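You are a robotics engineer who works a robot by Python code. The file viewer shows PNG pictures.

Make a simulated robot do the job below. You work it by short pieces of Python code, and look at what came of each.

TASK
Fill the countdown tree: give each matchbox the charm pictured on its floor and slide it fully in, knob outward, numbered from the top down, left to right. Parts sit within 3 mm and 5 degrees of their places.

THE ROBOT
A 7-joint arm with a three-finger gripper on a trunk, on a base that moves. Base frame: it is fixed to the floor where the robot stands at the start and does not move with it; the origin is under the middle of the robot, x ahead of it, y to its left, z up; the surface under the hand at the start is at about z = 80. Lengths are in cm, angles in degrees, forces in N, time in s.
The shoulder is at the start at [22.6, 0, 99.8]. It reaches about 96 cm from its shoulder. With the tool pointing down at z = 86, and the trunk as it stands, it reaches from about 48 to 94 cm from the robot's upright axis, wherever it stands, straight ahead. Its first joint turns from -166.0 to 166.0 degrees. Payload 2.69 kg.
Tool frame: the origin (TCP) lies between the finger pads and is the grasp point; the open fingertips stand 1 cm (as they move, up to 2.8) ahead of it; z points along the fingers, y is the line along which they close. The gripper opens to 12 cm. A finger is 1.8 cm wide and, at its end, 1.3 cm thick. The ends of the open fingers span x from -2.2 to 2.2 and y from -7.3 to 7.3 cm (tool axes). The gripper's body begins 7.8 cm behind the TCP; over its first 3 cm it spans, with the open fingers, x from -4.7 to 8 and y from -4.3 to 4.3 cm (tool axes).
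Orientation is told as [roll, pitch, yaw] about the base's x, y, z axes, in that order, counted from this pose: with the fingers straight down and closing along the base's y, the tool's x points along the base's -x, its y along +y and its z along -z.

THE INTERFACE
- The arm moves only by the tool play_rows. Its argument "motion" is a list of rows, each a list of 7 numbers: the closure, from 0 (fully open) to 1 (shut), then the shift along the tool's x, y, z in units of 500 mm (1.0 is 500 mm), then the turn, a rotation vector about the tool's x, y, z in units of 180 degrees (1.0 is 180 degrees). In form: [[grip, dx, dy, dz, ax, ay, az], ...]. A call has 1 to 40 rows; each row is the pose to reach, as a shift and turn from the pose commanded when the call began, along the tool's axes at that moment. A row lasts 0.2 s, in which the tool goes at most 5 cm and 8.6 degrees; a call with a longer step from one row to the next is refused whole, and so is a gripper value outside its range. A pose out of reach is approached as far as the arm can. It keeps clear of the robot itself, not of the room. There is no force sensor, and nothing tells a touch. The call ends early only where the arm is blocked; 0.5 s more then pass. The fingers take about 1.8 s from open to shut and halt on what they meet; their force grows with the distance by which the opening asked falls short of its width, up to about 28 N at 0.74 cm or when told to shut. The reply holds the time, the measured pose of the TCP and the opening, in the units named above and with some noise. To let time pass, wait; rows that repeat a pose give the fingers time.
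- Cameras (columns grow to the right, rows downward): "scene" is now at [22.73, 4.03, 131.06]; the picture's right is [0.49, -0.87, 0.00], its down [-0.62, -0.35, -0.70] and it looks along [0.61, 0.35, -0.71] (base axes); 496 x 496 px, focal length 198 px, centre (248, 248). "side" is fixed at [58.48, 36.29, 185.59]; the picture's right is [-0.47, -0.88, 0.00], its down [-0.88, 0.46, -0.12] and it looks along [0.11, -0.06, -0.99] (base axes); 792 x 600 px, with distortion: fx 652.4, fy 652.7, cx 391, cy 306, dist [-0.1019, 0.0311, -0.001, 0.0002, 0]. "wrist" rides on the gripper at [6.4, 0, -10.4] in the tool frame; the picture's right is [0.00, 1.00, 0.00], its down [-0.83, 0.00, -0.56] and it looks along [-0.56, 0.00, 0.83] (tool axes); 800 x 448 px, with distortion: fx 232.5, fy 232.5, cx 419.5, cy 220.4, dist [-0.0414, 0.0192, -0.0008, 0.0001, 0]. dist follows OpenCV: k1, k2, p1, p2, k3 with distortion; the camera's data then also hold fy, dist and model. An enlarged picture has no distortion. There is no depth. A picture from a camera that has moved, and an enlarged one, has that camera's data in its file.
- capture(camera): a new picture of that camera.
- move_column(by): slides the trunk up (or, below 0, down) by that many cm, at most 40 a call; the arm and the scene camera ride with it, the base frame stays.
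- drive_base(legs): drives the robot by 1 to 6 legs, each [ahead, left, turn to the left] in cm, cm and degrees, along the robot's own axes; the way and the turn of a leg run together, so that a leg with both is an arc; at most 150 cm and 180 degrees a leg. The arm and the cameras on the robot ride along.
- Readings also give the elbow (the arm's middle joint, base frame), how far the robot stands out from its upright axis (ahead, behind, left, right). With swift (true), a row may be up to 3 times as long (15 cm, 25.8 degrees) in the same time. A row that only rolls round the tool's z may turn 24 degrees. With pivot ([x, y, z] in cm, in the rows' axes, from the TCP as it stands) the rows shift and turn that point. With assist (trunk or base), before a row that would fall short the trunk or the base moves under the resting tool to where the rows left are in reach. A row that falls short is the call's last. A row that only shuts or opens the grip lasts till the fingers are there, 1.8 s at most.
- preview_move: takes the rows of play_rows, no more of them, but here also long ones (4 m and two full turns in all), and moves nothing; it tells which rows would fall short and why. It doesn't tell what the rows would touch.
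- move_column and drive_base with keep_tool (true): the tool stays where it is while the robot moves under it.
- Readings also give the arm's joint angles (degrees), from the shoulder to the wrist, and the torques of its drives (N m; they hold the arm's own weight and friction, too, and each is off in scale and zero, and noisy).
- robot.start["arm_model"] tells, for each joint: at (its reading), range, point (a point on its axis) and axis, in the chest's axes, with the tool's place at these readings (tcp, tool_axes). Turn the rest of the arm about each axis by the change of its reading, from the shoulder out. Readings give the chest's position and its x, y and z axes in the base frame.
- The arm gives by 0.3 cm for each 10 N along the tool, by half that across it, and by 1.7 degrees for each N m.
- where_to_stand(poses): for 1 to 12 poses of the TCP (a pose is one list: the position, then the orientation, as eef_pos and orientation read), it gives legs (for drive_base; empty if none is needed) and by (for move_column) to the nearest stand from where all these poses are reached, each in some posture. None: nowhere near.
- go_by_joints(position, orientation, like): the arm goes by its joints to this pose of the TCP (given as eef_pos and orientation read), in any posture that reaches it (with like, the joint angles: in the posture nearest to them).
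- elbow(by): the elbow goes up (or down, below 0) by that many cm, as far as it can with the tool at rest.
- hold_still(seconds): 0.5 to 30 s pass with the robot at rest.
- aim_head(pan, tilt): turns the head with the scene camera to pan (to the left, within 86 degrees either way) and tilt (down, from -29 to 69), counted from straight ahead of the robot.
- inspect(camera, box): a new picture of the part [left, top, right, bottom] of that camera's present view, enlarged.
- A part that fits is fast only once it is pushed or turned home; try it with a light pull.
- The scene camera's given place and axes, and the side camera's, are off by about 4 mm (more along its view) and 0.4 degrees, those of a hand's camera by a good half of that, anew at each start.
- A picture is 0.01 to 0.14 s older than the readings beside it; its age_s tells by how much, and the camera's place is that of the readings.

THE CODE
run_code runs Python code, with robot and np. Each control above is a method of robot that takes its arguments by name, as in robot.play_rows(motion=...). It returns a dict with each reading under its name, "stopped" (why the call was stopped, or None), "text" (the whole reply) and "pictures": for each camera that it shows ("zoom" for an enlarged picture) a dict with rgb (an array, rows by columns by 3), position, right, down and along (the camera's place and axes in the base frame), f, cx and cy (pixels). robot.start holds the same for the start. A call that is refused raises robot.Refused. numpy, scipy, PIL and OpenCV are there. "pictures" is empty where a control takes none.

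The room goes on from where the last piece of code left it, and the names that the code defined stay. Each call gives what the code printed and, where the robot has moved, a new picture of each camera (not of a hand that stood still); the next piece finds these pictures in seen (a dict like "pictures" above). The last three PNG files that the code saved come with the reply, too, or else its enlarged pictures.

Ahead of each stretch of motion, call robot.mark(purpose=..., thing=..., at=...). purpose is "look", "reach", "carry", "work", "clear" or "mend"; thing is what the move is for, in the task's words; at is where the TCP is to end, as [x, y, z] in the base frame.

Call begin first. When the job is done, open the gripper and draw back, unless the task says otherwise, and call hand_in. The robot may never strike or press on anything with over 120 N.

Request:
begin()

```text
The code runs in /workdir/runs/start0.
clock: 0.0
eef_pos: [57.32, -2.21, 107.3]
orientation: [0.0, 0.1, 0.0]
opening: 12.02
joint angles: [66.1, 112.1, -53.7, 110.9, -53.8, 112.2, -120.6]
joint torques: [-1.06, 9.85, 7.55, -5.71, 0.06, -0.14, -0.05]
elbow: [38.4, -28.56, 115.25]
trunk travel left (down, up): [-57.5, 3.8]
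robot x, y, heading: [0.04, -0.36, -0.0]
stands out: [62.3, 30.6, 30.6, 35.4]
chest position: [12.63, -0.05, 99.84]
chest axes: [[1.0, 0.0, 0.0], [0.0, 1.0, 0.0], [0.0, 0.0, 1.0]]
head pan, tilt: [29.4, 45.4]
at 0 s; pictures: scene, wrist, side
```

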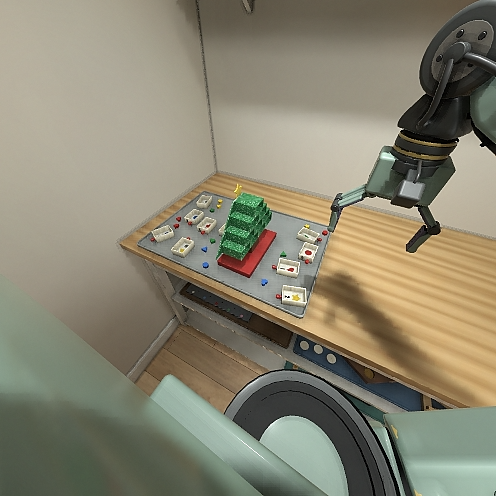

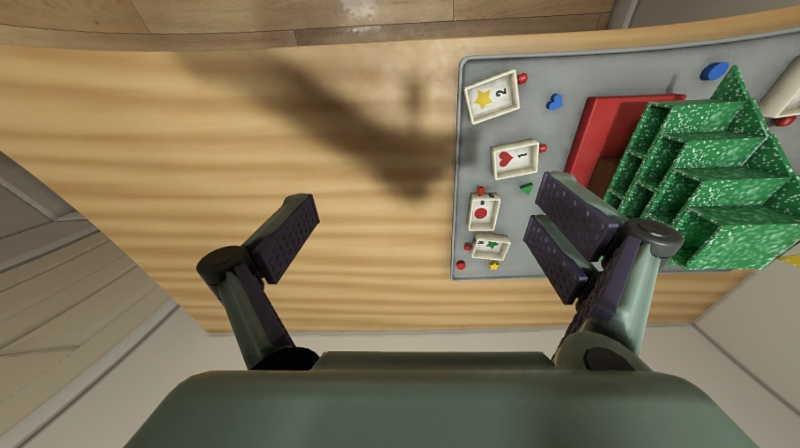

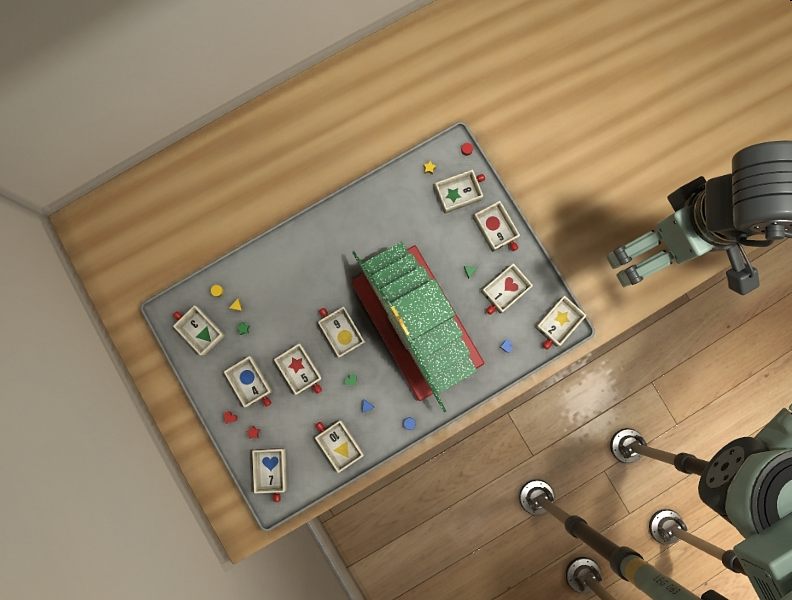

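```python
import numpy as np, cv2, json
from PIL import Image
print(robot.start.keys())
print(robot.start['arm_model'])
for k,v in robot.start['pictures'].items():
    print(k,{a:b for a,b in v.items() if a!='rgb'})
r=robot.inspect(camera='side',box=[130,260,410,540])
print(r['text']); print({a:b for a,b in r['pictures']['zoom'].items() if a!='rgb'}, r['pictures']['zoom']['rgb'].shape)
Image.fromarray(r['pictures']['zoom']['rgb']).save('a.png')
r=robot.inspect(camera='side',box=[340,110,620,390])
Image.fromarray(r['pictures']['zoom']['rgb']).save('b.png')
r=robot.inspect(camera='scene',box=[140,170,340,330])
Image.fromarray(r['pictures']['zoom']['rgb']).save('c.png')
```

```text
dict_keys(['stopped', 'text', 'clock', 'eef_pos', 'orientation', 'opening', 'joint angles', 'joint torques', 'elbow', 'trunk travel left (down, up)', 'robot x, y, heading', 'stands out', 'chest position', 'chest axes', 'head pan, tilt', 'pictures', 'arm_model'])
{'at': [66.15, 112.14, -53.71, 110.88, -53.77, 112.18, -120.59], 'range': [[-164.0, 164.0], [-66.0, 124.0], [-147.0, 147.0], [2.0, 147.0], [-164.0, 164.0], [-115.0, 115.0], [-172.0, 172.0]], 'point': [[10.0, 0.0, 10.0], [10.0, 0.0, 0.0], [14.05, -9.15, 4.07], [25.77, -28.63, 15.5], [33.24, -21.57, 21.79], [44.77, -2.06, 31.04], [44.78, -2.06, 24.04]], 'axis': [[0.0, 0.0, -1.0], [-0.9146, -0.4044, 0.0], [0.3745, -0.8471, 0.3769], [-0.6642, 0.0385, 0.7466], [0.471, 0.7971, 0.3779], [-0.8608, 0.5089, -0.0004], [0.0006, 0.0002, -1.0]], 'slides': [False, False, False, False, False, False, False], 'tcp': [44.78, -2.06, 7.5], 'tool_axes': [[-1.0, 0.0001, -0.0006], [0.0001, 1.0, 0.0002], [0.0006, 0.0002, -1.0]]}
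scene {'position': array([ 22.73,   4.03, 131.06]), 'right': array([ 0.4916, -0.8708,  0.    ]), 'down': array([-0.62  , -0.35  , -0.7022]), 'along': array([ 0.6115,  0.3452, -0.712 ]), 'f': 198.5, 'cx': 248.0, 'cy': 248.0, 'age_s': 0.093}
wrist {'position': array([ 50.95,  -1.98, 117.71]), 'right': array([-0.0049,  1.    ,  0.0014]), 'down': array([0.8303, 0.0034, 0.5574]), 'along': array([ 0.5574,  0.0038, -0.8303]), 'f': 232.5, 'cx': 419.5, 'cy': 220.4, 'fy': 232.5, 'dist': array([-0.0414,  0.0192, -0.0008,  0.0001,  0.    ]), 'model': 'radial', 'age_s': 0.096}
side {'position': array([ 58.48,  36.29, 185.59]), 'right': array([-0.4677, -0.8839,  0.    ]), 'down': array([-0.8776,  0.4644, -0.1193]), 'along': array([ 0.1055, -0.0558, -0.9929]), 'f': 652.4, 'cx': 391.0, 'cy': 306.0, 'fy': 652.7, 'dist': array([-0.1019,  0.0311, -0.001 ,  0.0002,  0.    ]), 'model': 'radial', 'age_s': 0.077}
2.09 times; it has an f, cx and cy of its own
{'position': array([ 58.48,  36.29, 185.59]), 'right': array([-0.4677, -0.8839,  0.    ]), 'down': array([-0.8776,  0.4644, -0.1193]), 'along': array([ 0.1055, -0.0558, -0.9929]), 'f': 1361.0, 'cx': 656.3, 'cy': 97.2, 'age_s': 0.077} (600, 792, 3)
at 0 s; pictures: a.png, b.png, c.png
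```

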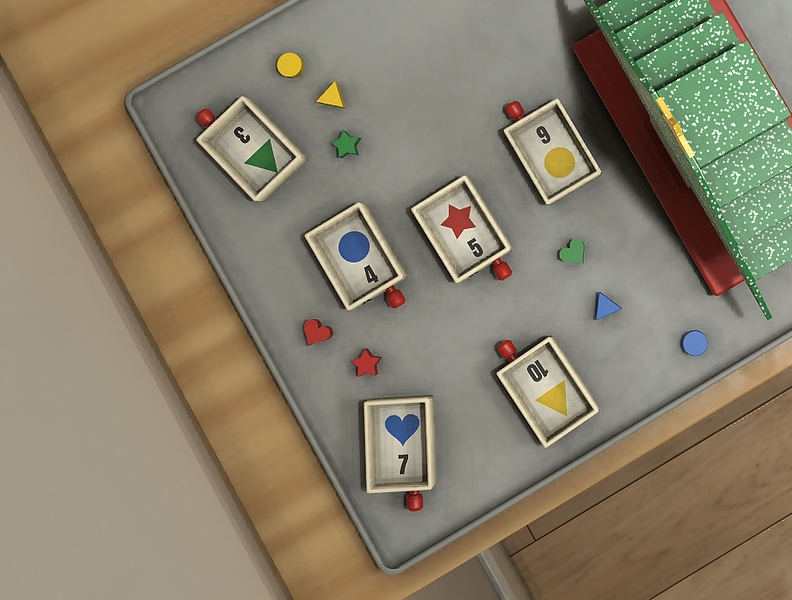

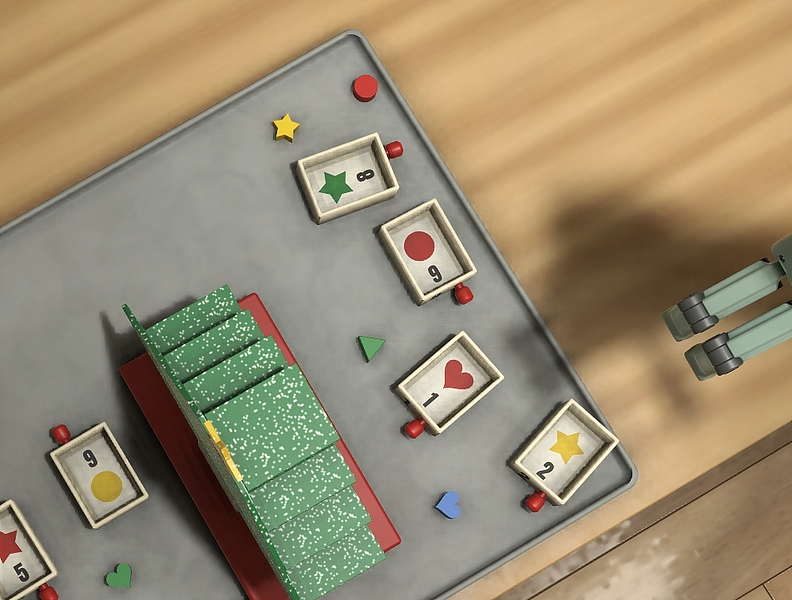

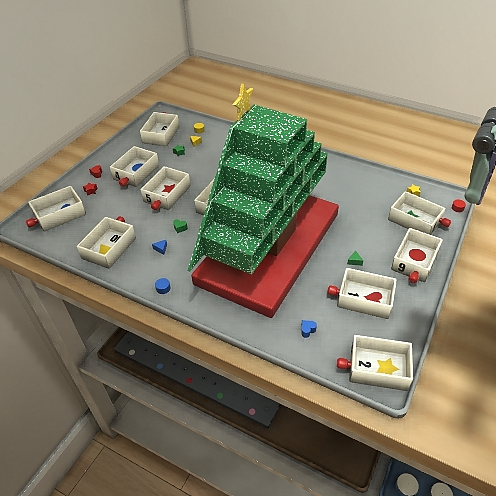

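```python
def zoom(cam,box,name=None):
    r=robot.inspect(camera=cam,box=box)
    p=r['pictures']['zoom']
    if name: Image.fromarray(p['rgb']).save(name)
    return p
p=zoom('side',[430,150,562,250],'a.png')
p=zoom('side',[270,300,402,400],'b.png')
p=zoom('wrist',[520,40,800,300],'c.png')
```

```text
at 0 s; pictures: a.png, b.png, c.png
```

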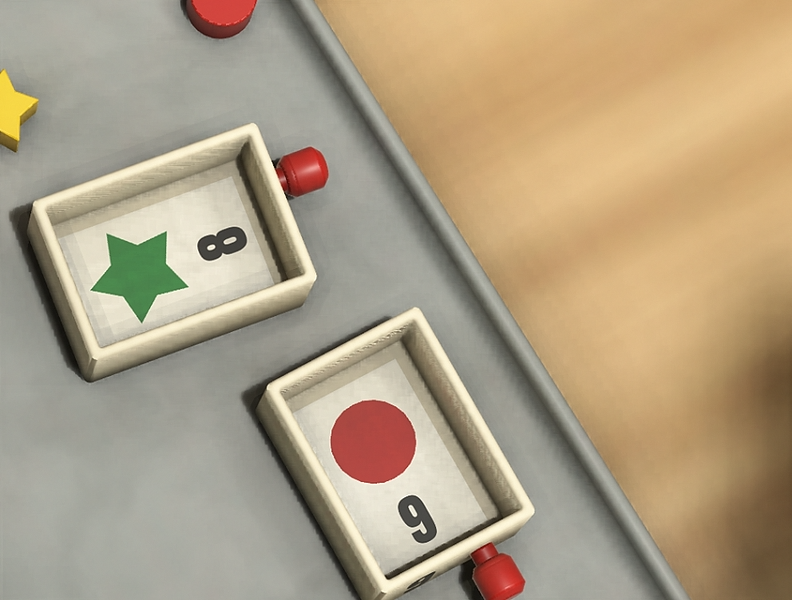

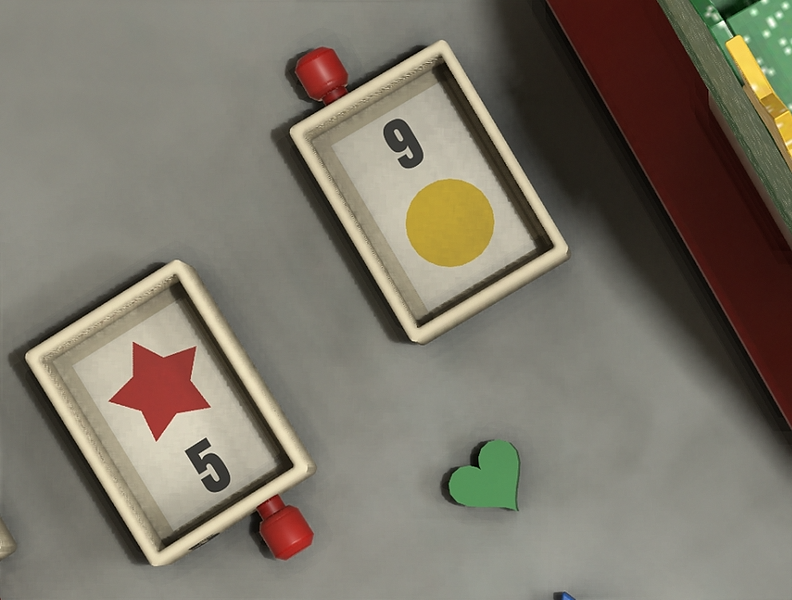

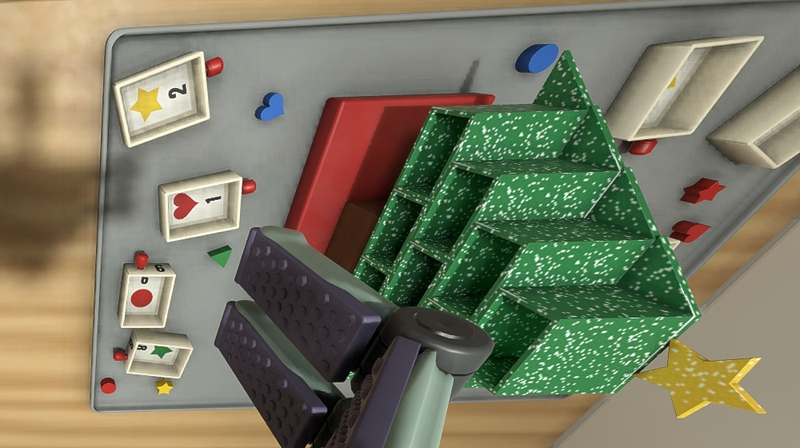

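```python
import pickle, os
STORE={}
def zoom(cam,box,name=None,key=None):
    r=robot.inspect(camera=cam,box=box)
    p=r['pictures']['zoom']
    p['cam']=cam
    p['read']={k:r[k] for k in r if k not in('pictures','text')}
    if name: Image.fromarray(p['rgb']).save(name)
    if key: STORE[key]=p
    return p
p=zoom('side',[330,230,500,420],'a.png','s_tree')
print({a:b for a,b in p.items() if a!='rgb'})
p=zoom('scene',[205,178,290,283],'b.png','h_tree')
print({a:b for a,b in p.items() if a!='rgb'})
p=zoom('wrist',[590,60,790,210],'c.png','w_tree')
print({a:b for a,b in p.items() if a!='rgb'})
```

```text
{'position': array([ 58.48,  36.29, 185.59]), 'right': array([-0.4677, -0.8839,  0.    ]), 'down': array([-0.8776,  0.4644, -0.1193]), 'along': array([ 0.1055, -0.0558, -0.9929]), 'f': 2051.5, 'cx': 319.9, 'cy': 239.6, 'age_s': 0.077, 'cam': 'side', 'read': {'stopped': None, '3.14 times; it has an f, cx and cy of its own': ''}}
{'position': array([ 22.73,   4.03, 131.06]), 'right': array([ 0.4916, -0.8708,  0.    ]), 'down': array([-0.62  , -0.35  , -0.7022]), 'along': array([ 0.6115,  0.3452, -0.712 ]), 'f': 937.8, 'cx': 250.4, 'cy': 330.7, 'age_s': 0.093, 'cam': 'scene', 'read': {'stopped': None, '4.72 times; it has an f, cx and cy of its own': ''}}
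{'position': array([ 50.95,  -1.98, 117.71]), 'right': array([-0.0049,  1.    ,  0.0014]), 'down': array([0.8303, 0.0034, 0.5574]), 'along': array([ 0.5574,  0.0038, -0.8303]), 'f': 677.0, 'cx': -383.9, 'cy': 476.3, 'age_s': 0.096, 'cam': 'wrist', 'read': {'stopped': None, '2.91 times; it has an f, cx and cy of its own': ''}}
at 0 s; pictures: a.png, b.png, c.png
```

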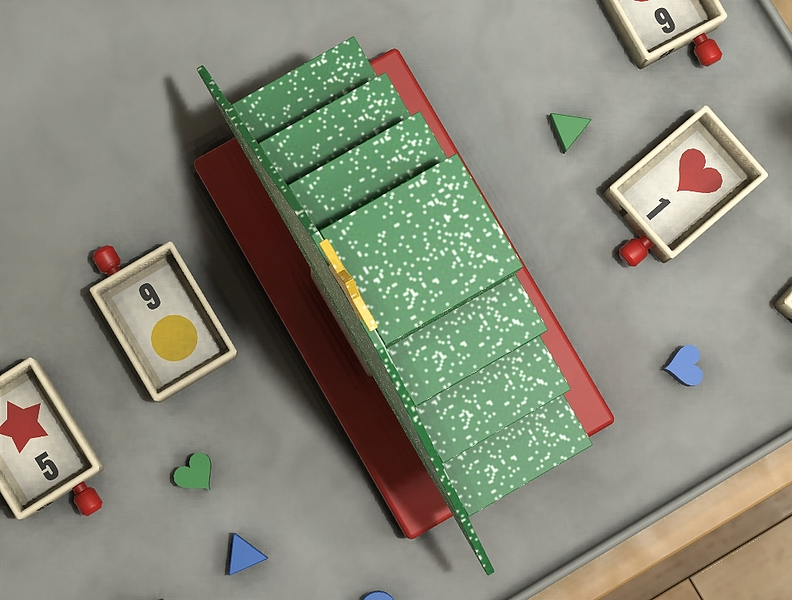

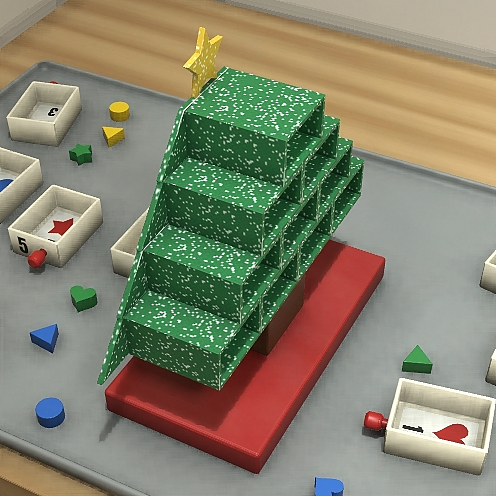

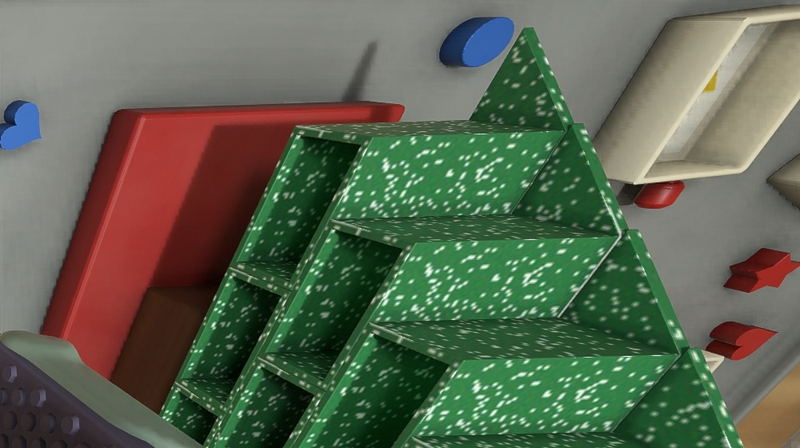

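```python
from scipy.spatial.transform import Rotation as Rot
from scipy.optimize import least_squares
def camR(p): return np.array([p['right'],p['down'],p['along']]).T
def ray(p,u,v):
    if 'dist' in p:
        K=np.array([[p['f'],0,p['cx']],[0,p['fy'],p['cy']],[0,0,1.]])
        x,y=cv2.undistortPointsIter(np.array([[[u,v]]],float),K,np.array(p['dist']),None,None,(3,50,1e-9))[0,0]
    else: x,y=(u-p['cx'])/p['f'],(v-p['cy'])/p['f']
    d=camR(p)@np.array([x,y,1.]); return np.array(p['position'],float),d/np.linalg.norm(d)
def onz(p,u,v,z):
    o,d=ray(p,u,v); return o+d*(z-o[2])/d[2]
def proj(p,X):
    X=np.atleast_2d(X); c=(X-p['position'])@camR(p)
    x=c[:,0]/c[:,2]; y=c[:,1]/c[:,2]
    if 'dist' in p:
        k1,k2,p1,p2,k3=p['dist']; r2=x*x+y*y; s=1+k1*r2+k2*r2*r2+k3*r2**3
        x,y=x*s+2*p1*x*y+p2*(r2+2*x*x), y*s+p1*(r2+2*y*y)+2*p2*x*y
    return np.c_[x*p['f']+p['cx'],y*p.get('fy',p['f'])+p['cy']]
def tri(obs):
    A=np.zeros((3,3));b=np.zeros(3)
    rs=[ray(*o) for o in obs]
    for o,d in rs:
        M=np.eye(3)-np.outer(d,d);A+=M;b+=M@o
    X=np.linalg.solve(A,b)
    return X,[np.linalg.norm(np.cross(X-o,d)) for o,d in rs]
np.set_printoptions(precision=2,suppress=True,linewidth=150)
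S,H,W=STORE['s_tree'],STORE['h_tree'],STORE['w_tree']
print('tier1 top front near',tri([(S,523,268),(H,286,137),(W,459,361)]))
print('tier1 top front near',tri([(S,523,268),(H,286,137)]))
print('tier1 top front far',tri([(S,458,154),(H,326,95)]))
print('tier2 top front near',tri([(S,546,331),(H,265,212)]))
print('tier3 top front near',tri([(S,569,389),(H,241,281),(W,414,243)]))
print('tier4 top front near',tri([(S,591,443),(H,220,348),(W,371,138)]))
print('tier4 top front far',tri([(S,354,37),(H,364,160)]))
print('tier4 bottom front near',tri([(H,220,390),(W,296,126)]))
print('base corner',tri([(S,611,425),(H,259,456),(W,141,112)]))
print('blue heart',tri([(S,686,366),(W,18,124)]))
print('green tri',tri([(S,570,130),(H,418,356)]))
print('green heart',tri([(S,194,470),(H,84,295)]))
print('blue tri',tri([(S,245,552),(H,46,335)]))
print('box1 rim',tri([(S,667,258),(H,387,428)]),tri([(S,610,192),(H,399,380)]),tri([(S,706,107),(H,494,392)]))
```

```text
tier1 top front near (array([61.49, 24.18, 99.97]), [np.float64(1.0932052813009863), np.float64(1.6935441204083193), np.float64(2.4887423810147675)])
tier1 top front near (array([ 62.59,  24.48, 101.14]), [np.float64(0.21731033411686923), np.float64(0.2173103341168737)])
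tier1 top front far (array([ 68.05,  24.6 , 100.9 ]), [np.float64(0.16886652038074365), np.float64(0.16886652038074185)])
tier2 top front near (array([59.94, 24.39, 97.66]), [np.float64(0.27208509401559555), np.float64(0.27208509401560826)])
tier3 top front near (array([57.06, 24.38, 94.77]), [np.float64(0.19218974120643942), np.float64(0.3120139714955355), np.float64(0.2029422944269569)])
tier4 top front near (array([54.38, 24.26, 91.61]), [np.float64(0.20149418598680718), np.float64(0.29257805583022034), np.float64(0.21137729403129638)])
tier4 top front far (array([76.33, 24.94, 91.03]), [np.float64(0.15512621034484514), np.float64(0.15512621034483587)])
tier4 bottom front near (array([54.03, 23.87, 88.75]), [np.float64(0.19880149897336322), np.float64(0.19880149897336216)])
base corner (array([54.39, 21.77, 82.98]), [np.float64(0.2829934433319134), np.float64(0.43458763005608514), np.float64(0.20746202012518275)])
blue heart (array([55.02, 17.12, 81.76]), [np.float64(0.13944668589938047), np.float64(0.13944668589938788)])
green tri (array([68.6 , 16.31, 81.82]), [np.float64(0.1812053645400966), np.float64(0.1812053645400928)])
green heart (array([62.31, 41.38, 81.38]), [np.float64(0.20700641267735248), np.float64(0.2070064126773554)])
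blue tri (array([57.41, 41.07, 81.49]), [np.float64(0.10532159409856617), np.float64(0.10532159409856615)])
box1 rim (array([60.49, 15.34, 83.  ]), [np.float64(0.20481820600623848), np.float64(0.20481820600624628)]) (array([64.75, 16.29, 83.02]), [np.float64(0.17621702427908334), np.float64(0.17621702427907568)]) (array([66.2 , 10.13, 83.82]), [np.float64(0.12312425539140677), np.float64(0.12312425539140469)])
at 0 s; pictures: none, as the robot has not moved
```

```python
side0=robot.start['pictures']['side']
boxpix={1:(507,288),2:(562,321),3:(198,331),4:(248,381),5:(297,369),6:(341,332),7:(269,471),8:(459,191),9:(495,226),10:(339,446)}
chpix={'yc':(216,291),'yt':(237,305),'gs':(243,329),'rh':(230,417),'rs':(254,432),'gh':(350,380),'bt':(367,406),'bc':(409,424),'bh':(506,346),'gt':(469,271),'ys':(430,167),'rc':(467,149)}
for k,(u,v) in boxpix.items():
    p=zoom('side',[u-66,v-50,u+66,v+50],None,f's_b{k}')
    print(k,onz(side0,u,v,83.2))
for k,(u,v) in chpix.items():
    p=zoom('side',[u-66,v-50,u+66,v+50],None,f's_{k}')
    print(k,onz(side0,u,v,81.6))
for nm,(u,v) in dict(c1=(141,303),c2=(462,122),c3=(595,332),c4=(265,531),t1=(48,214),t2=(232,564)).items(): print(nm,onz(side0,u,v,80.3))
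zoom('side',[595,130,792,310],'a.png','s_grip')
zoom('scene',[320,100,470,260],'b.png','h_grip')
zoom('wrist',[180,150,700,400],'c.png','w_grip');
```

```text
1 [63.27 12.88 83.2 ]
2 [54.54  7.67 83.2 ]
3 [80.15 59.5  83.2 ]
4 [69.38 55.92 83.2 ]
5 [67.46 48.21 83.2 ]
6 [69.4  39.42 83.2 ]
7 [55.44 59.3  83.2 ]
8 [80.79 12.02 83.2 ]
9 [72.99  9.67 83.2 ]
10 [53.82 47.88 83.2 ]
yc [84.96 54.39 81.6 ]
yt [81.3  52.36 81.6 ]
gs [77.36 53.22 81.6 ]
rh [65.79 61.35 81.6 ]
rs [61.92 59.   81.6 ]
gh [62.12 41.73 81.6 ]
bt [57.24 41.24 81.6 ]
bc [51.64 36.7  81.6 ]
bh [55.23 17.2  81.6 ]
gt [68.66 16.62 81.6 ]
ys [86.98 13.91 81.6 ]
rc [86.86  6.96 81.6 ]
c1 [89.4  66.63 80.3 ]
c2 [91.82  5.02 80.3 ]
c3 [50.29  2.92 80.3 ]
c4 [47.25 64.85 80.3 ]
t1 [110.91  74.66  80.3 ]
t2 [45.04 71.93 80.3 ]
at 0 s; pictures: a.png, b.png, c.png
```

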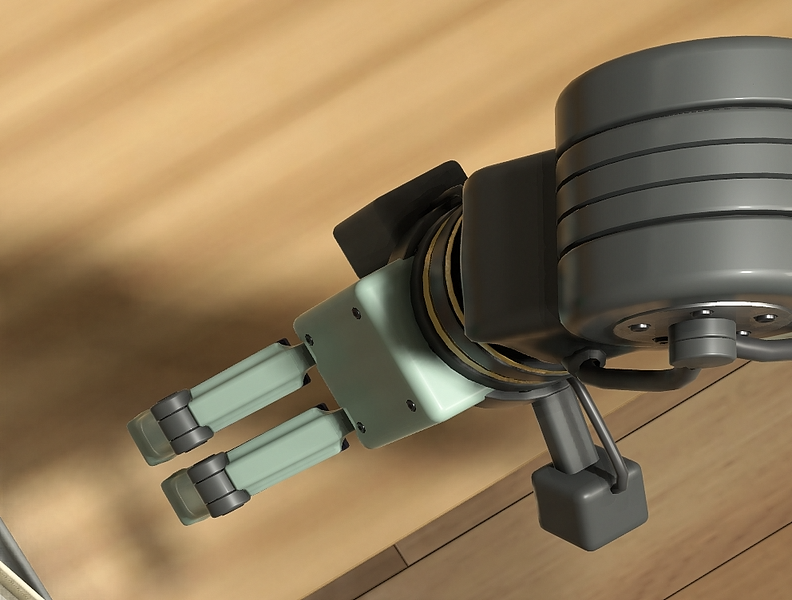

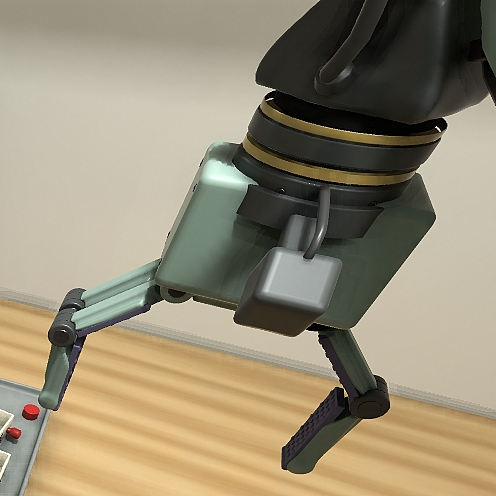

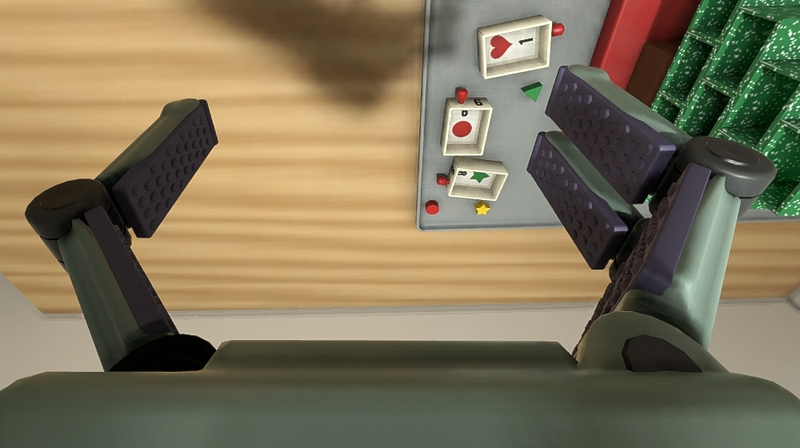

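```python
AM=robot.start['arm_model']
q0=np.array(AM['at']);PT=np.array(AM['point']);AX=np.array(AM['axis']);AX/=np.linalg.norm(AX,axis=1)[:,None]
RG=np.array(AM['range']);TCP0=np.array(AM['tcp']);TA0=np.array(AM['tool_axes']).T
def fk(q,chest):
    R=np.eye(3);t=np.zeros(3);pts=[]
    for i in range(7):
        pts.append(R@PT[i]+t+chest)
        Ri=Rot.from_rotvec(AX[i]*np.radians(q[i]-q0[i])).as_matrix()
        t=t+R@(PT[i]-Ri@PT[i]);R=R@Ri
    return R@TCP0+t+chest,R@TA0,np.array(pts)
R0=np.diag([-1.,1,-1])
def ori2R(o): return Rot.from_euler('xyz',o,degrees=True).as_matrix()@R0
def R2ori(R): return Rot.from_matrix(R@R0.T).as_euler('xyz',degrees=True)
def Ryt(yaw,tilt=0):
    # tilt>0: fingers point toward tool -x (away from the camera side), hand leans to the camera side
    return Rot.from_euler('z',yaw,degrees=True).as_matrix()@R0@Rot.from_euler('y',-tilt,degrees=True).as_matrix()
print(Ryt(90,20))
def ik(p,R,chest,qi,w=0.02):
    def f(q):
        P,Q,_=fk(q,chest)
        return np.r_[P-p,np.degrees(Rot.from_matrix(Q@R.T).as_rotvec())*0.5,w*(q-qi)*np.array([1,1,1,1,1,1,0.05])]
    lo=RG[:,0].copy();hi=RG[:,1].copy();lo[6]=-720;hi[6]=720
    q=np.clip(qi,lo+1e-3,hi-1e-3)
    for it in range(3):
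        s=least_squares(f,q,bounds=(lo,hi));q=s.x;qi=q
    return q,np.linalg.norm(s.fun[:6])
T={'b1':([63,15,84],-80,0),'b2':([54,10,84],-78,0),'b3':([82,60,84],-166,0),'b4':([67,56,84],2,15),'b6':([72,39,84],-180,15),'b7':([53,60.5,84],-28,15),'b8':([80.5,10,84],82,15),'b10':([56,48,84],-180,15),
'yc':([85,54.4,84],0,0),'ys':([87,14,84],0,0),'rc':([87,7,84],0,0),'bc':([51.6,36.7,84],0,0),'s1':([65.3,21,102],90,0),'s7':([57,21,92],90,15),'s10':([73.5,21,92],90,15)}
for bx,by,dz in[(0,28,0),(0,32,3.5),(3,32,3.5),(0,36,3.5)]:
    chest=np.array([12.6+bx,by,99.84+dz]);print('base',bx,by,dz)
    for k,(p,yaw,t) in T.items():
        q,e=ik(np.array(p,float),Ryt(yaw,t),chest,q0.copy())
        P,Q,pts=fk(q,chest)
        print(f'{k:4s}',np.round(q),round(e,2),'elbow',np.round(pts[3]),'wrist',np.round(pts[5]))
```

```text
[[-0.   -1.    0.  ]
 [-0.94  0.    0.34]
 [-0.34  0.   -0.94]]
base 0 28 0
b1   [ 77.  95. -81. 118. -82.  96. -58.] 0.0 elbow [ 34.  -6. 103.] wrist [ 63.  15. 108.]
b2   [ 95.  92. -78. 130. -80.  98. -66.] 0.0 elbow [ 23.  -8. 102.] wrist [ 54.  10. 108.]
b3   [ -2.  96. -88.  52. -87.  96.  40.] 0.0 elbow [ 58.  33. 104.] wrist [ 82.  60. 108.]
b4   [ 19.  99. -86. 108. -95.  90. -92.] 0.0 elbow [ 57.  20. 106.] wrist [ 61.  56. 107.]
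b6   [ 33.  94. -85.  87. -73. 104.  57.] 0.0 elbow [ 55.  12. 103.] wrist [ 78.  39. 107.]
b7   [  5. 102. -87. 117. -87.  99. -41.] 0.0 elbow [ 58.  29. 108.] wrist [ 48.  63. 107.]
b8   [  59.   91.  -81.   72.  -78.   94. -247.] 0.0 elbow [ 44.  -1. 101.] wrist [ 80.   4. 107.]
b10  [ 31.  94. -82. 115. -68.  97.  86.] 0.0 elbow [ 55.  13. 103.] wrist [ 62.  48. 107.]
yc   [   2.   96.  -88.   50.  -87.   96. -132.] 0.0 elbow [ 58.  30. 104.] wrist [ 85.  54. 108.]
ys   [  42.   96.  -87.   58.  -86.   96. -163.] 0.0 elbow [ 52.   7. 104.] wrist [ 87.  14. 108.]
rc   [  43.   96.  -87.   50.  -87.   96. -173.] 0.0 elbow [ 51.   6. 104.] wrist [ 87.   7. 108.]
bc   [ 54.  96. -77. 140. -76.  93. -93.] 0.0 elbow [ 46.   1. 105.] wrist [ 52.  37. 108.]
s1   [  65.  109.  -65.  103.  -65.  108. -224.] 0.0 elbow [ 40.  -1. 113.] wrist [ 65.  21. 126.]
s7   [  81.   91.  -65.  125.  -64.   99. -221.] 0.0 elbow [ 31.  -7. 102.] wrist [ 57.  15. 115.]
s10  [  61.   96.  -74.   93.  -71.   97. -233.] 0.0 elbow [ 43.  -2. 104.] wrist [ 73.  15. 115.]
base 0 32 3.5
b1   [ 81.  92. -85. 116. -86.  93. -65.] 0.0 elbow [ 32.  -3. 105.] wrist [ 63.  15. 108.]
b2   [ 98.  91. -84. 127. -85.  94. -73.] 0.0 elbow [ 21.  -4. 105.] wrist [ 54.  10. 108.]
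b3   [  5.  93. -89.  60. -88.  93.  41.] 0.0 elbow [ 59.  32. 106.] wrist [ 82.  60. 108.]
b4   [ 25.  96. -89. 114. -99.  88. -93.] 0.0 elbow [ 56.  20. 107.] wrist [ 61.  56. 107.]
b6   [ 38.  92. -87.  90. -76. 102.  54.] 0.0 elbow [ 53.  13. 105.] wrist [ 78.  39. 107.]
b7   [ 11.  99. -89. 124. -92.  97. -40.] 0.0 elbow [ 58.  29. 109.] wrist [ 48.  63. 107.]
b8   [  60.   89.  -82.   68.  -80.   92. -253.] 0.0 elbow [ 44.   3. 103.] wrist [ 80.   4. 107.]
b10  [ 37.  91. -85. 119. -72.  96.  83.] 0.0 elbow [ 53.  13. 104.] wrist [ 62.  48. 107.]
yc   [   9.   93.  -89.   58.  -88.   93. -131.] 0.0 elbow [ 59.  30. 106.] wrist [ 85.  54. 108.]
ys   [  43.   93.  -88.   56.  -88.   93. -168.] 0.0 elbow [ 51.  10. 105.] wrist [ 87.  14. 108.]
rc   [  44.   93.  -89.   45.  -89.   93. -179.] 0.0 elbow [ 51.  10. 105.] wrist [ 87.   7. 108.]
bc   [ 62.  93. -82. 143. -82.  92. -99.] 0.0 elbow [ 42.   2. 106.] wrist [ 52.  37. 108.]
s1   [  70.  105.  -68.  105.  -69.  106. -229.] 0.0 elbow [ 38.   1. 114.] wrist [ 65.  21. 126.]
s7   [  86.   88.  -70.  124.  -68.   98. -229.] 0.0 elbow [ 28.  -4. 103.] wrist [ 57.  15. 115.]
s10  [  64.   93.  -76.   93.  -73.   96. -239.] 0.0 elbow [ 41.   1. 106.] wrist [ 73.  15. 115.]
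base 3 32 3.5
b1   [ 85.  92. -84. 122. -85.  94. -63.] 0.0 elbow [ 32.  -4. 105.] wrist [ 63.  15. 108.]
b2   [103.  91. -83. 131. -85.  95. -74.] 0.0 elbow [ 21.  -4. 104.] wrist [ 54.  10. 108.]
b3   [  9.  93. -88.  70. -87.  93.  47.] 0.0 elbow [ 62.  30. 106.] wrist [ 82.  60. 108.]
b4   [ 26.  96. -88. 119. -99.  89. -89.] 0.0 elbow [ 59.  20. 107.] wrist [ 61.  56. 107.]
b6   [ 41.  92. -87.  97. -75. 101.  58.] 0.0 elbow [ 55.  11. 105.] wrist [ 78.  39. 107.]
b7   [  9.  99. -89. 127. -90.  98. -35.] 0.0 elbow [ 61.  30. 109.] wrist [ 48.  63. 107.]
b8   [  65.   88.  -82.   76.  -79.   92. -250.] 0.0 elbow [ 44.   1. 103.] wrist [ 80.   4. 107.]
b10  [ 38.  91. -85. 124. -72.  95.  87.] 0.0 elbow [ 56.  12. 104.] wrist [ 62.  48. 107.]
yc   [  13.   93.  -88.   68.  -88.   93. -125.] 0.0 elbow [ 61.  27. 106.] wrist [ 85.  54. 108.]
ys   [  50.   93.  -88.   66.  -88.   93. -163.] 0.0 elbow [ 52.   7. 105.] wrist [ 87.  14. 108.]
rc   [  51.   93.  -88.   58.  -88.   93. -173.] 0.0 elbow [ 51.   6. 105.] wrist [ 87.   7. 108.]
bc   [ 63.  93. -81. 147. -81.  92. -96.] 0.36 elbow [ 45.   1. 106.] wrist [ 52.  37. 108.]
s1   [  73.  104.  -65.  111.  -67.  107. -226.] 0.0 elbow [ 39.  -0. 114.] wrist [ 65.  21. 126.]
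s7   [  90.   87.  -69.  129.  -67.   99. -228.] 0.0 elbow [ 29.  -4. 103.] wrist [ 57.  15. 115.]
s10  [  69.   92.  -75.   99.  -72.   96. -236.] 0.0 elbow [ 42.  -0. 106.] wrist [ 73.  15. 115.]
base 0 36 3.5
b1   [ 84.  92. -85. 113. -86.  93. -71.] 0.0 elbow [ 30.   1. 105.] wrist [ 63.  15. 108.]
b2   [101.  91. -84. 122. -86.  94. -80.] 0.0 elbow [ 19.  -0. 105.] wrist [ 54.  10. 108.]
b3   [ 11.  93. -88.  66. -88.  93.  41.] 0.0 elbow [ 59.  33. 106.] wrist [ 82.  60. 108.]
b4   [ 32.  96. -88. 118. -99.  88. -96.] 0.0 elbow [ 55.  20. 107.] wrist [ 61.  56. 107.]
b6   [ 42.  92. -87.  91. -76. 103.  50.] 0.0 elbow [ 52.  14. 105.] wrist [ 78.  39. 107.]
b7   [ 18.  99. -89. 129. -92.  97. -41.] 0.0 elbow [ 58.  29. 109.] wrist [ 48.  63. 107.]
b8   [  60.   89.  -83.   61.  -80.   93. -259.] 0.0 elbow [ 44.   7. 103.] wrist [ 80.   4. 107.]
b10  [ 44.  91. -85. 121. -72.  97.  79.] 0.0 elbow [ 51.  14. 104.] wrist [ 62.  48. 107.]
yc   [  15.   93.  -88.   63.  -88.   93. -132.] 0.0 elbow [ 58.  30. 106.] wrist [ 85.  54. 108.]
ys   [  44.   93.  -89.   50.  -88.   93. -174.] 0.0 elbow [ 51.  14. 105.] wrist [ 87.  14. 108.]
rc   [  42.   93.  -89.   35.  -89.   93. -187.] 0.0 elbow [ 52.  15. 105.] wrist [ 87.   7. 108.]
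bc   [  70.   92.  -82.  143.  -82.   93. -107.] 0.0 elbow [ 38.   3. 105.] wrist [ 52.  37. 108.]
s1   [  73.  105.  -68.  103.  -70.  107. -235.] 0.0 elbow [ 36.   4. 114.] wrist [ 65.  21. 126.]
s7   [  90.   88.  -71.  120.  -69.   99. -235.] 0.0 elbow [ 26.  -0. 103.] wrist [ 57.  15. 115.]
s10  [  67.   93.  -77.   89.  -73.   97. -244.] 0.0 elbow [ 40.   4. 106.] wrist [ 73.  15. 115.]
at 0 s; pictures: none, as the robot has not moved
```

```python
r=robot.preview_move(motion=[[0,-0.1,0.1,0.1,0,0,0],[0,-0.2,0.3,0.4,0,0,0.2]])
print(r)
poses=[list(p)+list(R2ori(Ryt(y,t))) for k,(p,y,t) in T.items()][:12]
r=robot.where_to_stand(poses=[[float(x) for x in p] for p in poses])
print(r)
print([m for m in dir(robot) if not m.startswith('_')])
zoom('scene',[340,0,496,156],'a.png');
zoom('scene',[0,0,496,496],'b.png');
```

```text
{'stopped': None, 'text': 'every row is in reach', 'every row is in reach': '', 'pictures': {}}
{'stopped': None, 'text': 'legs: [[15.0, 30.0, 0.0]]\nby: -20.0', 'legs': [[15.0, 30.0, 0.0]], 'by': -20.0, 'pictures': {}}
['Refused', 'start']
at 0 s; pictures: scene, wrist, side, a.png, b.png
```

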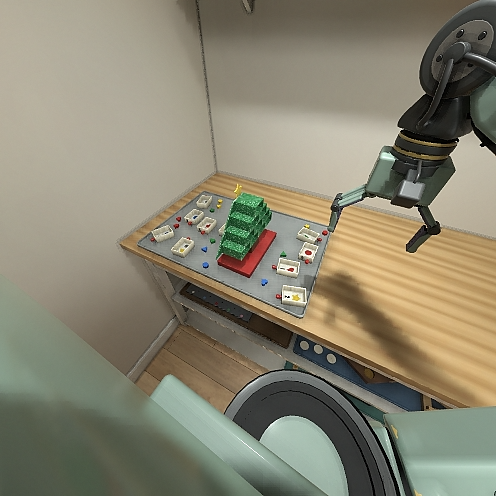

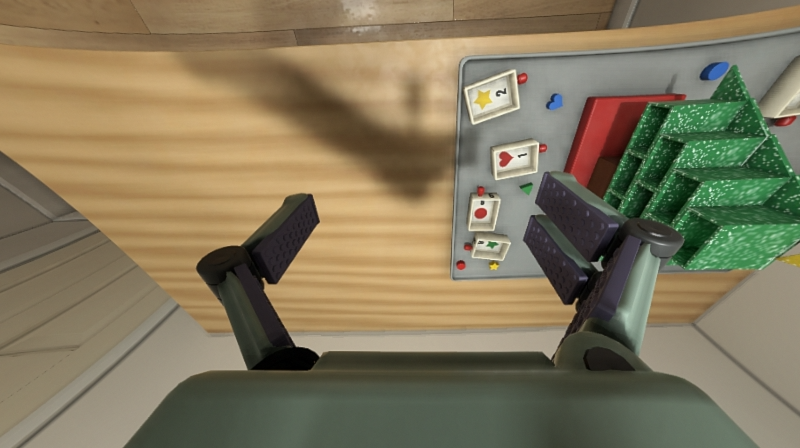

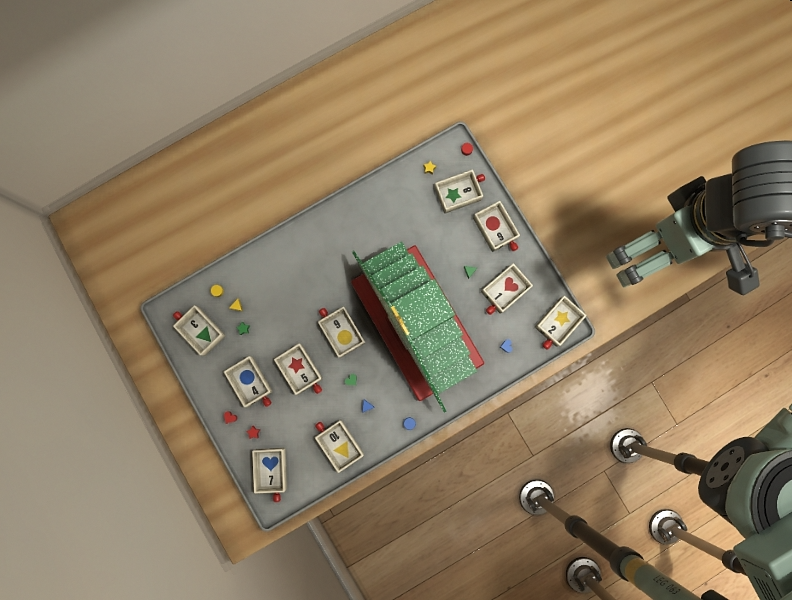

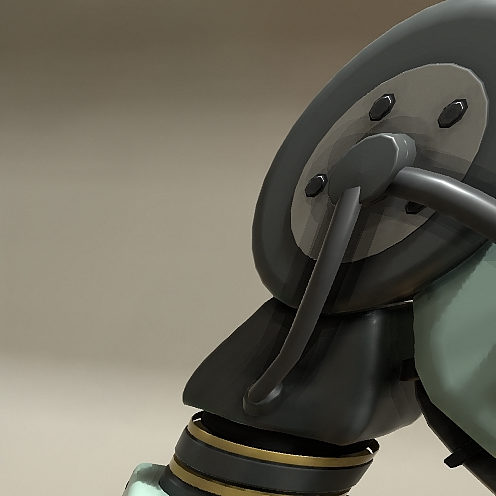

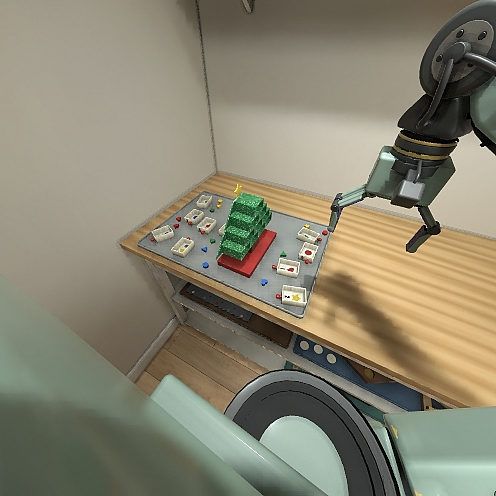

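```python
Wz=zoom('wrist',[640,130,800,330],'a.png','w_star')
print('star tip',tri([(S,345,283),(H,202,27)]), tri([(S,326,240),(H,221,36)]))
print('back plate near tip',tri([(S,490,574),(H,100,384),(W,528,28)]))
print('base back near',tri([(S,408,538),(H,105,395),(W,404,105)]))
print('base back far',onz(S,194,160,82.8),'front far',tri([(S,397,49),(H,385,258)]))
# tree point cloud for clearance
TP=[]
for t in range(4):
    hw=2.75*(t+1)+0.15;zt=101.05-3.15*t
    for x in np.linspace(65.3-hw,65.3+hw,5+2*t):
        for y in(24.4,28,31.7): TP.append([x,y,zt])
    TP+= [[65.3-hw-2.5,31.5,zt-3.15],[65.3+hw+2.5,31.5,zt-3.15]]
TP+=[[65.3,31.5,106.5],[63,31.5,104.7],[67.6,31.5,104.7]]
TP=np.array(TP)
def segd(a,b,P):
    d=b-a;t=np.clip((P-a)@d/(d@d),0,1);return np.linalg.norm(P-a-t[:,None]*d,axis=1).min()
def ik_up(p,R,chest,j2=121):
    qi=np.array([30,j2,-40,90,-40,70,0.])
    def f(q):
        P,Q,pts=fk(q,chest)
        return np.r_[P-p,np.degrees(Rot.from_matrix(Q@R.T).as_rotvec())*0.5,0.004*(q[2]+15)]
    lo=RG[:,0].copy();hi=RG[:,1].copy();lo[6]=-720;hi[6]=720;hi[1]=j2+.01
    s=least_squares(f,qi,bounds=(lo,hi));q=s.x;q[6]=(q[6]+180)%360-180
    return q,np.linalg.norm(s.fun[:6])
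T={'b1':([63,15,84],100,0),'b2':([54,10,84],102,0),'b3':([82,60,84],14,0),'b4':([67,56,84],182,0),'b5':([65,48,84],180,0),'b6':([72,39.4,84],0,0),'b6t':([72,39.4,84],0,-20),'b7':([53,60.5,84],152,0),'b8':([80.5,10,84],-98,-15),'b9':([70.5,9.7,84],180,-15),'b10':([56,48,84],0,0),
'yc':([85,54.4,84],180,0),'ys':([87,14,84],180,0),'rc':([87,7,84],180,0),'bc':([51.6,36.7,84],180,0),'s1':([65.3,21,102],-90,0),'s7':([57,21,92],-90,-15),'s10':([73.5,21,92],-90,-15),'over':([58,31,110],-90,0)}
for bx,by,dz in[(2,27,3.5),(1,34,3.5)]:
    chest=np.array([12.6+bx,by,99.84+dz]);print('base',bx,by,dz)
    for k,(p,yaw,t) in T.items():
        q,e=ik_up(np.array(p,float),Ryt(yaw,t),chest)
        P,Q,pts=fk(q,chest)
        print(f'{k:4s}',np.round(q),round(e,2),'elbow',np.round(pts[3]),'clr',round(segd(pts[4],pts[5],TP),1),round(segd(pts[3],pts[5],TP),1))
```

```text
star tip (array([ 65.21,  31.49, 104.79]), [np.float64(0.23578595416554102), np.float64(0.2357859541655443)]) (array([ 67.18,  31.33, 103.38]), [np.float64(0.15865502546960333), np.float64(0.15865502546961244)])
back plate near tip (array([51.1 , 30.96, 88.18]), [np.float64(0.19365498267425296), np.float64(0.3688293994565116), np.float64(0.2423828424406781)])
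base back near (array([54.07, 33.46, 82.83]), [np.float64(0.20211244102289863), np.float64(0.41775759696122544), np.float64(0.33163605658679174)])
base back far [75.98 34.25 82.8 ] front far (array([76.3 , 22.32, 82.72]), [np.float64(0.13810999924974027), np.float64(0.13810999924974116)])
base 2 27 3.5
b1   [ 75.  71. -72. 123. -97. 115. 124.] 0.0 elbow [37. -5. 93.] clr 11.4 11.4
b2   [ 93.  71. -73. 135. -93. 115. 116.] 0.0 elbow [26. -7. 92.] clr 17.9 17.9
b3   [ -10.   72.  -43.   58. -134.  115. -144.] 0.0 elbow [59. 36. 95.] clr 11.3 4.0
b4   [  11.   71.  -67.  100. -106.  115.   80.] 0.0 elbow [59. 24. 93.] clr 2.5 1.0
b5   [  24.   71.  -70.  113. -101.  115.   83.] 0.0 elbow [57. 16. 93.] clr 0.9 0.8
b6   [  33.   71.  -68.  106. -104.  115. -114.] 0.0 elbow [55. 11. 93.] clr 0.6 0.7
b6t  [  29.   80.  -75.   87.  -83.  115. -118.] 0.0 elbow [57. 13. 98.] clr 1.2 0.6
b7   [   4.   71.  -71.  116. -100.  115.  135.] 0.0 elbow [59. 28. 93.] clr 7.6 0.5
b8   [  52.   65.  -50.   80. -111.  115.  -66.] 0.0 elbow [47.  2. 90.] clr 21.9 21.1
b9   [  71.   57.  -60.  117. -120.  115.   25.] 0.0 elbow [37. -2. 85.] clr 15.8 15.8
b10  [ 26.  71. -73. 128. -95. 115. -82.] 0.0 elbow [57. 15. 93.] clr 0.9 1.9
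yc   [  -5.   72.  -43.   58. -134.  115.   45.] 0.0 elbow [59. 33. 95.] clr 7.2 0.9
ys   [  38.   72.  -52.   67. -125.  115.   15.] 0.0 elbow [54.  8. 94.] clr 14.7 13.6
rc   [  39.   72.  -46.   61. -131.  115.    5.] 0.0 elbow [53.  7. 94.] clr 18.9 17.5
bc   [ 48.  71. -74. 144. -89. 115.  94.] 0.0 elbow [50.  4. 92.] clr 7.7 8.7
s1   [ 62.  97. -60. 111. -72. 115. -36.] 0.0 elbow [ 44.  -3. 109.] clr 21.7 21.7
s7   [ 74.  70. -58. 131. -75. 115. -33.] 0.0 elbow [37. -5. 93.] clr 17.5 17.5
s10  [ 55.  74. -57. 100. -90. 115. -47.] 0.0 elbow [47. -0. 95.] clr 16.2 15.8
over [ 54. 108. -51. 114. -55. 115. -16.] 0.0 elbow [ 46.   1. 116.] clr 26.5 26.2
base 1 34 3.5
b1   [ 79.  71. -71. 116. -99. 115. 112.] 0.0 elbow [33.  1. 93.] clr 11.4 11.4
b2   [ 97.  71. -72. 126. -96. 115. 103.] 0.0 elbow [23. -1. 93.] clr 17.9 17.9
b3   [   1.   72.  -51.   67. -125.  115. -143.] 0.0 elbow [59. 36. 94.] clr 11.2 4.3
b4   [  21.   71.  -69.  106. -103.  115.   76.] 0.0 elbow [57. 24. 93.] clr 2.8 0.9
b5   [ 35.  71. -71. 117. -99. 115.  76.] 0.0 elbow [54. 17. 93.] clr 0.4 1.6
b6   [  42.   71.  -68.  106. -103.  115. -122.] 0.0 elbow [51. 13. 93.] clr 0.5 0.5
b6t  [  37.   82.  -77.   88.  -83.  115. -126.] 0.0 elbow [54. 15. 99.] clr 0.6 0.6
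b7   [ 16.  71. -72. 124. -97. 115. 132.] 0.0 elbow [58. 28. 93.] clr 7.4 0.3
b8   [  52.   68.  -46.   68. -115.  115.  -78.] 0.0 elbow [47.  9. 92.] clr 19.2 17.0
b9   [  72.   56.  -54.  109. -123.  115.   13.] 0.0 elbow [36.  5. 85.] clr 15.7 15.6
b10  [ 38.  71. -73. 132. -94. 115. -90.] 0.0 elbow [53. 15. 93.] clr 2.9 3.9
yc   [   5.   72.  -49.   64. -128.  115.   43.] 0.0 elbow [59. 33. 94.] clr 7.6 1.9
ys   [  36.   72.  -42.   57. -135.  115.    2.] 0.0 elbow [53. 15. 95.] clr 11.2 9.4
rc   [  31.   72.  -21.   46. -158.  115.  -15.] 0.0 elbow [54. 17. 95.] clr 11.8 8.0
bc   [ 62.  71. -74. 145. -89. 115.  80.] 0.0 elbow [42.  5. 92.] clr 10.1 11.2
s1   [ 69.  97. -61. 106. -74. 115. -48.] 0.0 elbow [ 39.   2. 109.] clr 21.7 21.5
s7   [ 82.  72. -60. 124. -76. 115. -46.] 0.0 elbow [31. -0. 94.] clr 17.5 17.5
s10  [ 60.  76. -58.  93. -90. 115. -58.] 0.0 elbow [44.  5. 96.] clr 15.5 14.9
over [ 66. 108. -52. 112. -56. 115. -29.] 0.0 elbow [ 40.   5. 117.] clr 26.9 26.6
at 0 s; pictures: a.png
```

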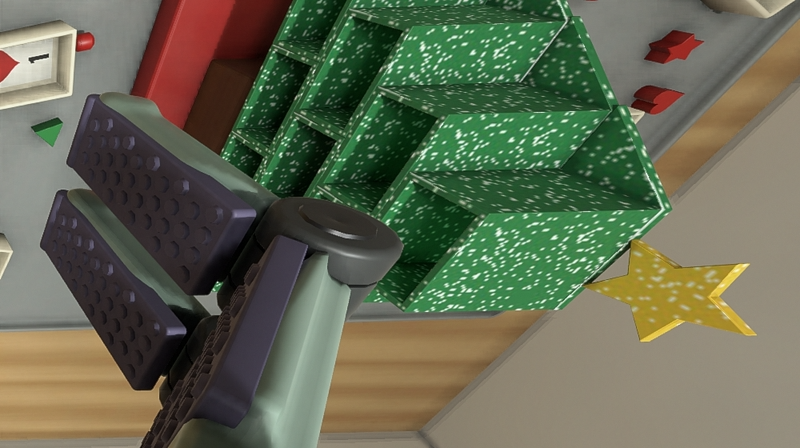

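```python
TP=np.vstack([TP[:-3],[[64,31.5,105.2],[66.5,31.5,105.2],[63.2,31.5,102.8],[67.4,31.5,102.8]]])
def ik_up(p,R,chest,j2=121,qi=None):
    az=np.degrees(np.arctan2(p[1]-chest[1],p[0]-chest[0]-10))
    best=None
    for j7 in(-120,0,120):
        qi=np.array([35-az,j2-1,-70,90,-65,75,j7])
        def f(q):
            P,Q,pts=fk(q,chest)
            return np.r_[P-p,np.degrees(Rot.from_matrix(Q@R.T).as_rotvec())*0.5,0.01*(pts[3][2]-135)]
        lo=RG[:,0].copy();hi=RG[:,1].copy();lo[6]=-720;hi[6]=720;hi[1]=j2+.01;hi[2]=-25
        s=least_squares(f,qi,bounds=(lo,hi));q=s.x;q[6]=(q[6]+180)%360-180
        if best is None or s.cost<best[2]-1e-4: best=(q,np.linalg.norm(s.fun[:6]),s.cost)
    return best[:2]
for bx,by,dz in[(2,27,3.5),(1,34,3.5)]:
    chest=np.array([12.6+bx,by,99.84+dz]);print('base',bx,by,dz)
    for k,(p,yaw,t) in T.items():
        q,e=ik_up(np.array(p,float),Ryt(yaw,t),chest)
        P,Q,pts=fk(q,chest)
        print(f'{k:4s}',np.round(q),round(e,2),'elbow',np.round(pts[3]),'clr',round(segd(pts[4],pts[5],TP),1),round(segd(pts[3],pts[5],TP),1))
```

```text
base 2 27 3.5
b1   [  78.  121. -101.  123.  -68.   65.  118.] 0.0 elbow [ 35.  -3. 121.] clr 11.4 11.4
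b2   [ 98. 121. -95. 135. -70.  65. 109.] 0.0 elbow [ 24.  -4. 122.] clr 17.9 17.9
b3   [ -15.  119. -147.   58.  -31.   68. -150.] 0.0 elbow [ 56.  37. 118.] clr 17.0 15.0
b4   [  11.  121. -112.  100.  -61.   66.   75.] 0.0 elbow [ 56.  24. 121.] clr 12.5 12.1
b5   [  26.  121. -106.  113.  -65.   66.   77.] 0.0 elbow [ 54.  16. 121.] clr 9.3 9.2
b6   [  34.  121. -109.  106.  -63.   66. -120.] 0.0 elbow [ 52.  12. 121.] clr 6.1 5.7
b6t  [  23.  121. -123.   87.  -39.   78. -139.] 0.0 elbow [ 55.  17. 120.] clr 8.7 7.5
b7   [   6.  121. -104.  116.  -66.   66.  129.] 0.0 elbow [ 56.  27. 121.] clr 15.9 15.8
b8   [  53.  121. -128.   80.  -32.   62.  -84.] 0.0 elbow [ 46.   3. 120.] clr 23.4 22.7
b9   [  79.  121. -105.  117.  -76.   51.   33.] 0.0 elbow [ 34.  -3. 121.] clr 15.8 15.8
b10  [ 30. 121. -99. 128. -69.  65. -89.] 0.0 elbow [ 53.  15. 121.] clr 11.9 12.4
yc   [  -9.  119. -147.   58.  -31.   68.   39.] 0.0 elbow [ 57.  34. 118.] clr 14.3 12.7
ys   [  33.  121. -140.   67.  -37.   66.    8.] 0.0 elbow [ 53.  11. 120.] clr 18.2 16.9
rc   [  34.  120. -147.   61.  -31.   67.   -3.] 0.0 elbow [ 53.  10. 119.] clr 21.4 19.9
bc   [ 54. 121. -91. 144. -71.  65.  85.] 0.0 elbow [ 46.   4. 122.] clr 13.4 13.5
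s1   [ 73. 121. -75. 111. -56.  91. -48.] 0.0 elbow [ 37.  -1. 123.] clr 22.9 22.9
s7   [ 92. 121. -83. 131. -49.  67. -57.] 0.0 elbow [ 27.  -4. 122.] clr 17.5 17.5
s10  [  65.  121. -100.  100.  -46.   70.  -65.] 0.0 elbow [ 41.   0. 121.] clr 17.5 17.5
over [ 65. 121. -57. 114. -48. 102. -27.] 0.0 elbow [ 40.   1. 124.] clr 28.8 28.6
base 1 34 3.5
b1   [  82.  121. -104.  116.  -66.   66.  106.] 0.0 elbow [ 32.   4. 121.] clr 11.4 11.4
b2   [100. 121. -99. 126. -68.  65.  96.] 0.0 elbow [ 21.   3. 121.] clr 17.9 17.9
b3   [  -4.  121. -141.   67.  -36.   66. -151.] 0.0 elbow [ 56.  38. 120.] clr 18.1 16.6
b4   [  23.  121. -109.  106.  -63.   66.   70.] 0.0 elbow [ 54.  25. 121.] clr 12.9 12.9
b5   [  37.  121. -104.  117.  -66.   66.   70.] 0.0 elbow [ 51.  18. 121.] clr 9.9 10.1
b6   [  43.  121. -109.  106.  -63.   66. -128.] 0.0 elbow [ 49.  15. 121.] clr 6.1 5.9
b6t  [  30.  121. -123.   88.  -41.   80. -145.] 0.0 elbow [ 53.  21. 120.] clr 8.1 7.1
b7   [  19.  121. -100.  124.  -68.   65.  126.] 0.0 elbow [ 54.  27. 121.] clr 16.4 16.7
b8   [  49.  121. -141.   68.  -20.   66.  -98.] 0.0 elbow [ 47.  11. 120.] clr 21.6 20.6
b9   [  81.  121. -109.  109.  -69.   50.   19.] 0.0 elbow [ 32.   3. 121.] clr 15.8 15.8
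b10  [ 43. 121. -97. 132. -70.  65. -97.] 0.0 elbow [ 49.  15. 122.] clr 13.1 13.8
yc   [  -1.  121. -145.   64.  -32.   66.   35.] 0.0 elbow [ 56.  36. 119.] clr 15.9 14.7
ys   [  33.  118. -147.   57.  -31.   69.   -3.] 0.0 elbow [ 53.  18. 118.] clr 16.1 14.5
rc   [  35.  113. -147.   46.  -31.   74.  -11.] 0.0 elbow [ 53.  16. 115.] clr 18.2 16.2
bc   [ 69. 121. -91. 145. -71.  65.  71.] 0.0 elbow [ 38.   6. 122.] clr 13.5 13.5
s1   [ 78. 121. -78. 106. -57.  92. -59.] 0.0 elbow [ 33.   5. 123.] clr 22.9 22.9
s7   [ 97. 121. -87. 124. -48.  70. -70.] 0.0 elbow [ 24.   3. 122.] clr 17.5 17.5
s10  [  67.  121. -104.   93.  -44.   73.  -75.] 0.0 elbow [ 39.   7. 121.] clr 17.5 17.5
over [ 75. 121. -59. 112. -48. 102. -39.] 0.0 elbow [ 34.   6. 123.] clr 28.9 28.8
at 0 s; pictures: none, as the robot has not moved
```

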